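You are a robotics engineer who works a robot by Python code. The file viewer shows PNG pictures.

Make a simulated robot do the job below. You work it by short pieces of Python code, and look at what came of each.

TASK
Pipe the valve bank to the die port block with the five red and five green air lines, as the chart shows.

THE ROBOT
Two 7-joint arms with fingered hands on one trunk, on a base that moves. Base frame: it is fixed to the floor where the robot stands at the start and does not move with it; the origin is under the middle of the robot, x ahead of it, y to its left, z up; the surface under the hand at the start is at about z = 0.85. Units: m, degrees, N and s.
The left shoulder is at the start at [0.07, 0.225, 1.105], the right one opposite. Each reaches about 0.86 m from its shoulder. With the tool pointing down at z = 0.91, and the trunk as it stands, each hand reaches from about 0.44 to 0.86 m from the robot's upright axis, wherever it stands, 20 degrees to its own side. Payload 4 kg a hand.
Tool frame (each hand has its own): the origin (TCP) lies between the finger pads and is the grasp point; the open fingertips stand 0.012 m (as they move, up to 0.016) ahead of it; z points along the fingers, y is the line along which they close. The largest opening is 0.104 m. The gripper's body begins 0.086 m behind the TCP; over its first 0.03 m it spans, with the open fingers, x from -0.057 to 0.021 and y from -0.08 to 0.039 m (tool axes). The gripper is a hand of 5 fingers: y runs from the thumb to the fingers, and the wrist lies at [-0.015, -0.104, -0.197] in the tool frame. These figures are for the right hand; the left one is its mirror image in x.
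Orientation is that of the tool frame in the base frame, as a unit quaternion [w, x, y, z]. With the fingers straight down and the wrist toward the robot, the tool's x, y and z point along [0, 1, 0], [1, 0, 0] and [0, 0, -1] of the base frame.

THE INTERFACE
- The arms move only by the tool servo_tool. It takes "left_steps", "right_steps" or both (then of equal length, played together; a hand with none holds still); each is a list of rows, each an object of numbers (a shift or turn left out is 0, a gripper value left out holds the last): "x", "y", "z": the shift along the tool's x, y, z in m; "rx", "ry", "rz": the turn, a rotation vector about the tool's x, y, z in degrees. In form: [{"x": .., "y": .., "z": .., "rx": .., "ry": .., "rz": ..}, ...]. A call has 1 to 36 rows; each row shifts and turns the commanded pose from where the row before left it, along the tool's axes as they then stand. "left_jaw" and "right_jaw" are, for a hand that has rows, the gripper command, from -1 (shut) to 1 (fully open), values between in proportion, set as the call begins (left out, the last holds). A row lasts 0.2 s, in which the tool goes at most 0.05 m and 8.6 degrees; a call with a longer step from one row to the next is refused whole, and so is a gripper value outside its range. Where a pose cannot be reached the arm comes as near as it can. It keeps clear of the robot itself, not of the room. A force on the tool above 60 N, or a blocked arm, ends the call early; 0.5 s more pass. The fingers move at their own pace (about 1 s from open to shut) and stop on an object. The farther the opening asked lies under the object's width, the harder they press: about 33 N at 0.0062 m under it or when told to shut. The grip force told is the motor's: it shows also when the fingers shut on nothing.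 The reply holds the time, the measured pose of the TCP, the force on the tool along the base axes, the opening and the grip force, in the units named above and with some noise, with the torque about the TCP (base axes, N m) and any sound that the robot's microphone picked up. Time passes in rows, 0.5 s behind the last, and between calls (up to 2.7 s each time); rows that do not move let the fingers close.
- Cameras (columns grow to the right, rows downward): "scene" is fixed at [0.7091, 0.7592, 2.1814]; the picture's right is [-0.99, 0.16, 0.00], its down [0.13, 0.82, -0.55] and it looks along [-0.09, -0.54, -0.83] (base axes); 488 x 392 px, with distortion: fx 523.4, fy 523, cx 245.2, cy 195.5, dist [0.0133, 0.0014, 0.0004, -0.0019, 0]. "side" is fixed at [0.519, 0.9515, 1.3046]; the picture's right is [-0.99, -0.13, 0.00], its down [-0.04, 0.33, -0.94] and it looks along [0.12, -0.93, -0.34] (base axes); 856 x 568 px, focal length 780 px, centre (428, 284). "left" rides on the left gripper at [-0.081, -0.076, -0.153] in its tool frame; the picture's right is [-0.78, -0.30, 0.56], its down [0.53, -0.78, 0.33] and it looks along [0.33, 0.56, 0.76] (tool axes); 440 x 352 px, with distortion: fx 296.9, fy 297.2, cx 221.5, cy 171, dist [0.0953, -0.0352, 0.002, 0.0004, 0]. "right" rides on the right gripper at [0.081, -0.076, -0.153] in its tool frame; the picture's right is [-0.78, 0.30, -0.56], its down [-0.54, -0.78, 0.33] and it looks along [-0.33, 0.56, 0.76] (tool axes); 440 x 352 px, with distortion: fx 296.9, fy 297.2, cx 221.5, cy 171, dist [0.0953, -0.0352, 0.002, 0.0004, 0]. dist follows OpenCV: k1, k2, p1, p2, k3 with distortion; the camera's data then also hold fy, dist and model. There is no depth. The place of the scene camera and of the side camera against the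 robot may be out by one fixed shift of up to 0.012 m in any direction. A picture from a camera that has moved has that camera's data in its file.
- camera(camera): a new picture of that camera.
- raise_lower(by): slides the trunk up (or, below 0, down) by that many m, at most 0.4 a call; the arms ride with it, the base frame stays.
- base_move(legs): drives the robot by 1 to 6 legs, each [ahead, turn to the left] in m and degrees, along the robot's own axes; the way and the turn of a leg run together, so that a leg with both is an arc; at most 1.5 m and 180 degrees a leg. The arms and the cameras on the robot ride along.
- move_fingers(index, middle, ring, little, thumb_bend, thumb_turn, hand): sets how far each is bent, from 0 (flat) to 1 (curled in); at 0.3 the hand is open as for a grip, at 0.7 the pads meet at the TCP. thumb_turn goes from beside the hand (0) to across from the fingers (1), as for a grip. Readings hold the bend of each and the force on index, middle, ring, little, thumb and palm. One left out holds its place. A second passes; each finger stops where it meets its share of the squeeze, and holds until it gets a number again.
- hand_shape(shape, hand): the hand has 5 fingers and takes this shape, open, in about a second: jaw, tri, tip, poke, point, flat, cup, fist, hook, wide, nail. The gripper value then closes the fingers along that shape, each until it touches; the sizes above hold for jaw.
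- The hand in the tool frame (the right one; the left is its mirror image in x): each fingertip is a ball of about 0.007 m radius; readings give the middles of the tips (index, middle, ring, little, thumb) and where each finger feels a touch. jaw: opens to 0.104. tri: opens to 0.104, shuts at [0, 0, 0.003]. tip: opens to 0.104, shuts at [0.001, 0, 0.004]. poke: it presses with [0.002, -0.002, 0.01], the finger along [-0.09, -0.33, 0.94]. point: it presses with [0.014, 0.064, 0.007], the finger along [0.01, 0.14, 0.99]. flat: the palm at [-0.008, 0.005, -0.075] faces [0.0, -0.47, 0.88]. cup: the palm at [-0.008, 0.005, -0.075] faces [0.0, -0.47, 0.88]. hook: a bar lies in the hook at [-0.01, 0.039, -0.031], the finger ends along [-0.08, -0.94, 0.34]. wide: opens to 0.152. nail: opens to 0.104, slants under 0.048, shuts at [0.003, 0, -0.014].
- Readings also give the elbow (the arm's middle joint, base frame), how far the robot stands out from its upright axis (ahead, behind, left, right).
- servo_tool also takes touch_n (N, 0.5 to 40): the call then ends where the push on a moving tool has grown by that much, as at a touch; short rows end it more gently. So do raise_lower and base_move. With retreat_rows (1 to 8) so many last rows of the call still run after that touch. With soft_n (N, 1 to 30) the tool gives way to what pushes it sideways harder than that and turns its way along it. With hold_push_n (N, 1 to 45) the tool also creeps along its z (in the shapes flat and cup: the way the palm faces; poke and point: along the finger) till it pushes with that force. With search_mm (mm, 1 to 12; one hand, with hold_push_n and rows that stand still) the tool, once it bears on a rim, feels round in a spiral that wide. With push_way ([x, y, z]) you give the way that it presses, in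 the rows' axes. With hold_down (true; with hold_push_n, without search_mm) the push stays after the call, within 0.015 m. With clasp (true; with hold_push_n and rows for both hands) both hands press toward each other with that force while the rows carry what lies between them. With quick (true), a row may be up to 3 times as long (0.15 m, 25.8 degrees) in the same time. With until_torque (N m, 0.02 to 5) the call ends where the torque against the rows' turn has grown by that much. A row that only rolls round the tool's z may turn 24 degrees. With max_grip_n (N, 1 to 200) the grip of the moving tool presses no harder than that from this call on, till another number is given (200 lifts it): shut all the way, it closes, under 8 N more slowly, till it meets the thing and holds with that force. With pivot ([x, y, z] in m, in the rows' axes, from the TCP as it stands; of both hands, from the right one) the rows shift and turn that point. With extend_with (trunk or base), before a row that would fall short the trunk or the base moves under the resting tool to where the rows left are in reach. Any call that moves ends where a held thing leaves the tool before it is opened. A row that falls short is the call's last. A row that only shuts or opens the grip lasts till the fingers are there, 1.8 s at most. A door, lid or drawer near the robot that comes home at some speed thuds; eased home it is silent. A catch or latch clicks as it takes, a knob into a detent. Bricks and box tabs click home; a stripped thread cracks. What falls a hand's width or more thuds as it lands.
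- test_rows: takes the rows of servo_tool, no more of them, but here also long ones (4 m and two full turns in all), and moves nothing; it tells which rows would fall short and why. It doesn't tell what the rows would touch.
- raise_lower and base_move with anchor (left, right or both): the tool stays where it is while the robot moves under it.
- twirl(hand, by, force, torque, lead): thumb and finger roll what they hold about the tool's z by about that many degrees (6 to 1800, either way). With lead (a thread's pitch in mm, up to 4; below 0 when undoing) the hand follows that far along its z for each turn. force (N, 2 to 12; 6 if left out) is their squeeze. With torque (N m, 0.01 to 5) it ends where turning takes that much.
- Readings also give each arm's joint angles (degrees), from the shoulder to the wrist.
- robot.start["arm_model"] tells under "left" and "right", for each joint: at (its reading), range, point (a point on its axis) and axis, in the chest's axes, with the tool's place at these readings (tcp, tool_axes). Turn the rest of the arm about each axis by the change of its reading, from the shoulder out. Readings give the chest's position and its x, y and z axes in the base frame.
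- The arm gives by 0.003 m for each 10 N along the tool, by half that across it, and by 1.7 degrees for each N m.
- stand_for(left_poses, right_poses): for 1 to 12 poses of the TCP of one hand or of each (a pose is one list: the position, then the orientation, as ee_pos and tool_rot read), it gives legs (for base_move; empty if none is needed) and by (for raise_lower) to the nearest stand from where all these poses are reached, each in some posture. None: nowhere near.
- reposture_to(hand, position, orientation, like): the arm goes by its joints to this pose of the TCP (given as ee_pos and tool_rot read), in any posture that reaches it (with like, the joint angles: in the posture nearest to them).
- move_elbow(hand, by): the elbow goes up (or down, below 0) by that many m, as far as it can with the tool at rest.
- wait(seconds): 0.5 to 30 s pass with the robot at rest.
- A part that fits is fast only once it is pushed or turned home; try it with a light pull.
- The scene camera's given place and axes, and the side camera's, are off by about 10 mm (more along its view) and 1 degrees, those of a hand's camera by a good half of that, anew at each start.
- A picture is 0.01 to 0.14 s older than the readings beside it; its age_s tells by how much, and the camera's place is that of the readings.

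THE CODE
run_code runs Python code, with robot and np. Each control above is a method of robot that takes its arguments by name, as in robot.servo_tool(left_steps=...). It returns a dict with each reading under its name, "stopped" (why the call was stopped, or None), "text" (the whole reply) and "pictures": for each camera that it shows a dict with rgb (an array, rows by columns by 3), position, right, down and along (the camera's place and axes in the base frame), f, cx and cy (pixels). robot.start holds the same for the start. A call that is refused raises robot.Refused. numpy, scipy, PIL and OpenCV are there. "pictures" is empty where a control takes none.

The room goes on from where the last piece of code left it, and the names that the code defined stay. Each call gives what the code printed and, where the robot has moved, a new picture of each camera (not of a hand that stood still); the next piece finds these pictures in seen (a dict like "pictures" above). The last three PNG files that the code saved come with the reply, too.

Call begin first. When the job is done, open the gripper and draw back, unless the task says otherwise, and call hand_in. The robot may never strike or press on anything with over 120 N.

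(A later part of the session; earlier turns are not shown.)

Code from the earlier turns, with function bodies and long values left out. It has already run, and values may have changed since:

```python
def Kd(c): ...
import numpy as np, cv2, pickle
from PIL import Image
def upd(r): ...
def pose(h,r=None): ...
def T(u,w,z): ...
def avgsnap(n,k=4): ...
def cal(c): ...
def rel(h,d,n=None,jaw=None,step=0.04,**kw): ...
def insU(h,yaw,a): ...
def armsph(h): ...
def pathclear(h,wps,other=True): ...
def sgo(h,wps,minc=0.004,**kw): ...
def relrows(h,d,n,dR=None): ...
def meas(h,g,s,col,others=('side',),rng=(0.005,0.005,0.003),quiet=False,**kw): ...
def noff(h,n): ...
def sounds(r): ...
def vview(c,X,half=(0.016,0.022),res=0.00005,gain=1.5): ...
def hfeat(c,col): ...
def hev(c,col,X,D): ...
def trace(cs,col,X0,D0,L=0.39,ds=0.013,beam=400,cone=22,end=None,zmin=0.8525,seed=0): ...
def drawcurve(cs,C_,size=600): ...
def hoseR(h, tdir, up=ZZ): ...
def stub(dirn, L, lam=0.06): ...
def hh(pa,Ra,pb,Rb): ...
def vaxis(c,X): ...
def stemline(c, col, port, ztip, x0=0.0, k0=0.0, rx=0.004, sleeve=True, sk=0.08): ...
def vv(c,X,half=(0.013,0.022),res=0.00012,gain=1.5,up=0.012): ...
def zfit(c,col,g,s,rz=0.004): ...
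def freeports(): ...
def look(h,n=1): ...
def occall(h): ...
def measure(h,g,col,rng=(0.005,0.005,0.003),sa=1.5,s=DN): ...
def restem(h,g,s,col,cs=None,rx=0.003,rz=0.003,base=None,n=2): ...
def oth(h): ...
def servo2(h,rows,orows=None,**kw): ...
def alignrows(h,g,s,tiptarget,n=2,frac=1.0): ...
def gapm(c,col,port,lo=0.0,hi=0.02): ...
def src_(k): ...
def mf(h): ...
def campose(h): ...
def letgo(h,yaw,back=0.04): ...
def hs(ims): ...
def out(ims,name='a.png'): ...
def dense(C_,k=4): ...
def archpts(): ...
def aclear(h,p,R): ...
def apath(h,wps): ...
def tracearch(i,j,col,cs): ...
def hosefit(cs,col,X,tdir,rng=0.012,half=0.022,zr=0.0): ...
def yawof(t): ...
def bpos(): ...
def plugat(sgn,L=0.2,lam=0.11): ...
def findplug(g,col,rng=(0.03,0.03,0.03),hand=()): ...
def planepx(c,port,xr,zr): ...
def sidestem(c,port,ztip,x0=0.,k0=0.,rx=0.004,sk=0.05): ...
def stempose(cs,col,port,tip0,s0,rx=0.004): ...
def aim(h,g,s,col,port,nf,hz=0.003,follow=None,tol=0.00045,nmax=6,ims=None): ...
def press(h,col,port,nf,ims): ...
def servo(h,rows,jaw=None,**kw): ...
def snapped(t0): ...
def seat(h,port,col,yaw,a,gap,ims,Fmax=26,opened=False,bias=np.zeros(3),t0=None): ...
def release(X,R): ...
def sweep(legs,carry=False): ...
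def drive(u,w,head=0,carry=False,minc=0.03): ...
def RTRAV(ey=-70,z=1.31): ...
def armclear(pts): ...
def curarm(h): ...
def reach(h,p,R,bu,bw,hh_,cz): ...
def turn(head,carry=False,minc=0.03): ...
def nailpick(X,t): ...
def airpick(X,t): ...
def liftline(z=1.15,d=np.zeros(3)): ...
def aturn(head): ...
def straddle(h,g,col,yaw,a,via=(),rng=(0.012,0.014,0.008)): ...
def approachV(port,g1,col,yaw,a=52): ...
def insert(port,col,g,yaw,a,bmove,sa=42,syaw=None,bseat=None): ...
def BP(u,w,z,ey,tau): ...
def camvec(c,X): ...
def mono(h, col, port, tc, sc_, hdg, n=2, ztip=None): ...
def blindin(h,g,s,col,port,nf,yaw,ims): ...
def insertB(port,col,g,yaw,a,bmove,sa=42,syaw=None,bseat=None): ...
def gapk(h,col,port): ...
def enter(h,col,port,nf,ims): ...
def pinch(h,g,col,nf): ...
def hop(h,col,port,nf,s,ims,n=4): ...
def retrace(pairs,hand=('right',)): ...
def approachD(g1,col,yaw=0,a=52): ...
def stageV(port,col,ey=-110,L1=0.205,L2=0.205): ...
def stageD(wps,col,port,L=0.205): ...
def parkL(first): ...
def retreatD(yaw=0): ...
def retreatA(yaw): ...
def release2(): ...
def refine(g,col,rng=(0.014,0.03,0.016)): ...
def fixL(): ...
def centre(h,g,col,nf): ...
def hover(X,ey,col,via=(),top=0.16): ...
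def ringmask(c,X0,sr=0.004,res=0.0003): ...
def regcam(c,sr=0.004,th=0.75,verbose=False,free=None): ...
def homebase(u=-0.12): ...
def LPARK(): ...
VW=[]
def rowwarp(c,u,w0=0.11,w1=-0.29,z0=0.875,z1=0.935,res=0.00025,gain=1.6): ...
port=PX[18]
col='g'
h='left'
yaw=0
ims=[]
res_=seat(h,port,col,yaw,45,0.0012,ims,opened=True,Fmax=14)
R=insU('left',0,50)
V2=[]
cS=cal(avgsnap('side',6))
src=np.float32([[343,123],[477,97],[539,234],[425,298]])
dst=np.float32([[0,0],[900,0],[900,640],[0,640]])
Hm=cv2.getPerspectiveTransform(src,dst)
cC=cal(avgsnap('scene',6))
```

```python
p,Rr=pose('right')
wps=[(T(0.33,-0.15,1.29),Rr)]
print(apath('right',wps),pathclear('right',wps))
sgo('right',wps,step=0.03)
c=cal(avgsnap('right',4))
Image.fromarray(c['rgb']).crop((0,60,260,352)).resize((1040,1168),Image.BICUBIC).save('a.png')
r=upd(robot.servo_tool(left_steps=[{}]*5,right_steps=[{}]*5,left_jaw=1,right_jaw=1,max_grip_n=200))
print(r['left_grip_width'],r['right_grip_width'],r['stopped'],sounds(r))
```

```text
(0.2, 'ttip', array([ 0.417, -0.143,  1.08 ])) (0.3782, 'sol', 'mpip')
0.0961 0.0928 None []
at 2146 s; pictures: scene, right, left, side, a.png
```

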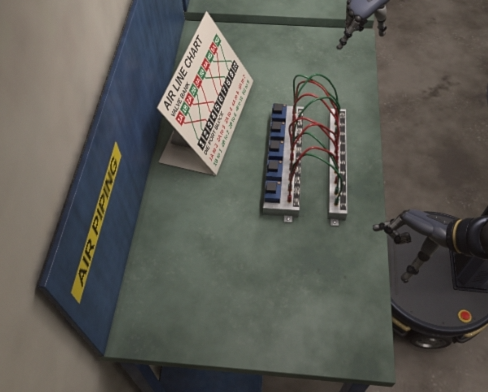

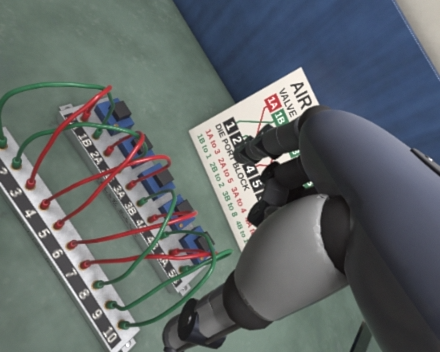

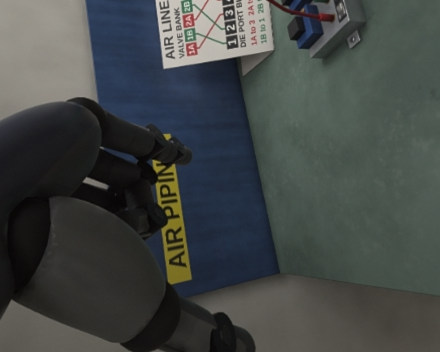

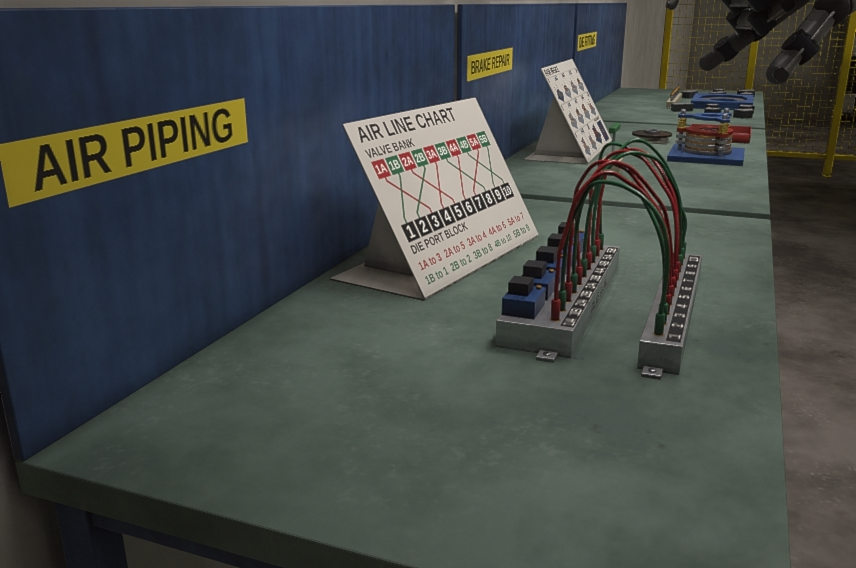

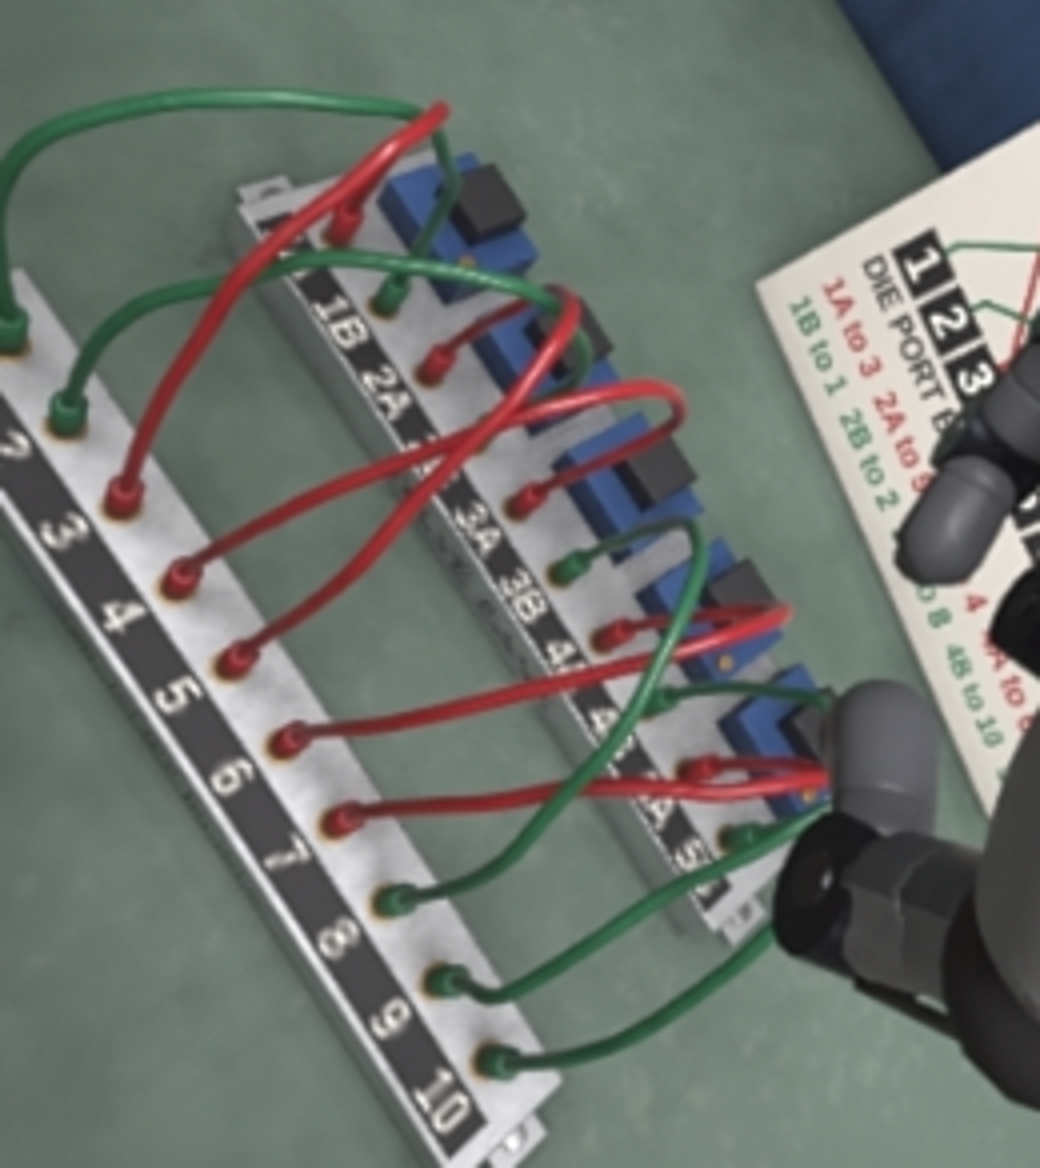

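```python
r=upd(robot.wait(seconds=5)); print(sounds(r), r['left_ft_force'], r['right_ft_force'])
c2=cal(avgsnap('side',4))
d=np.abs(c2['rgb'].astype(float)-cS['rgb'].astype(float))[130:390,490:710].mean(2)
print(np.percentile(d,[50,99,99.9]))
Image.fromarray(c2['rgb']).crop((480,120,730,390)).resize((1000,1080),Image.BICUBIC).save('a.png')
```

```text
[] [0.0, 0.0, 0.2] [-0.5, -0.7, 0.3]
[ 2.      8.6667 13.6667]
at 2155 s; pictures: scene, side, a.png
```

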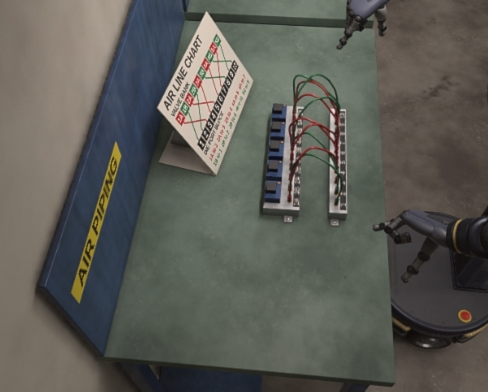

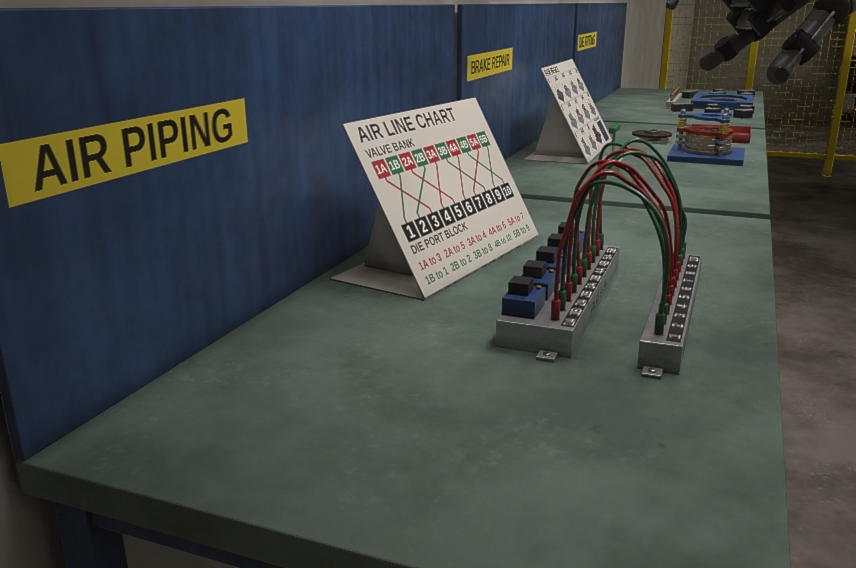

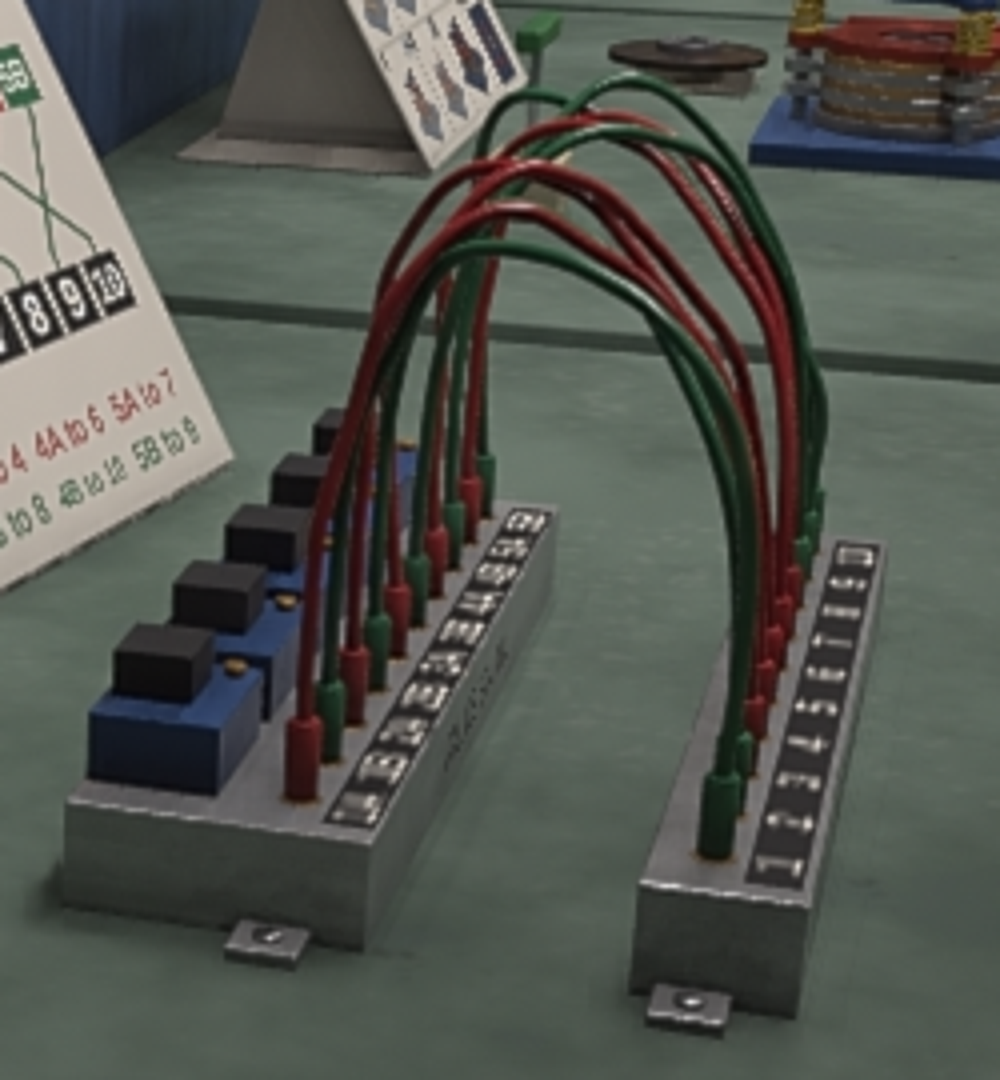

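Request:
hand_in()

```text
Handed in.
```

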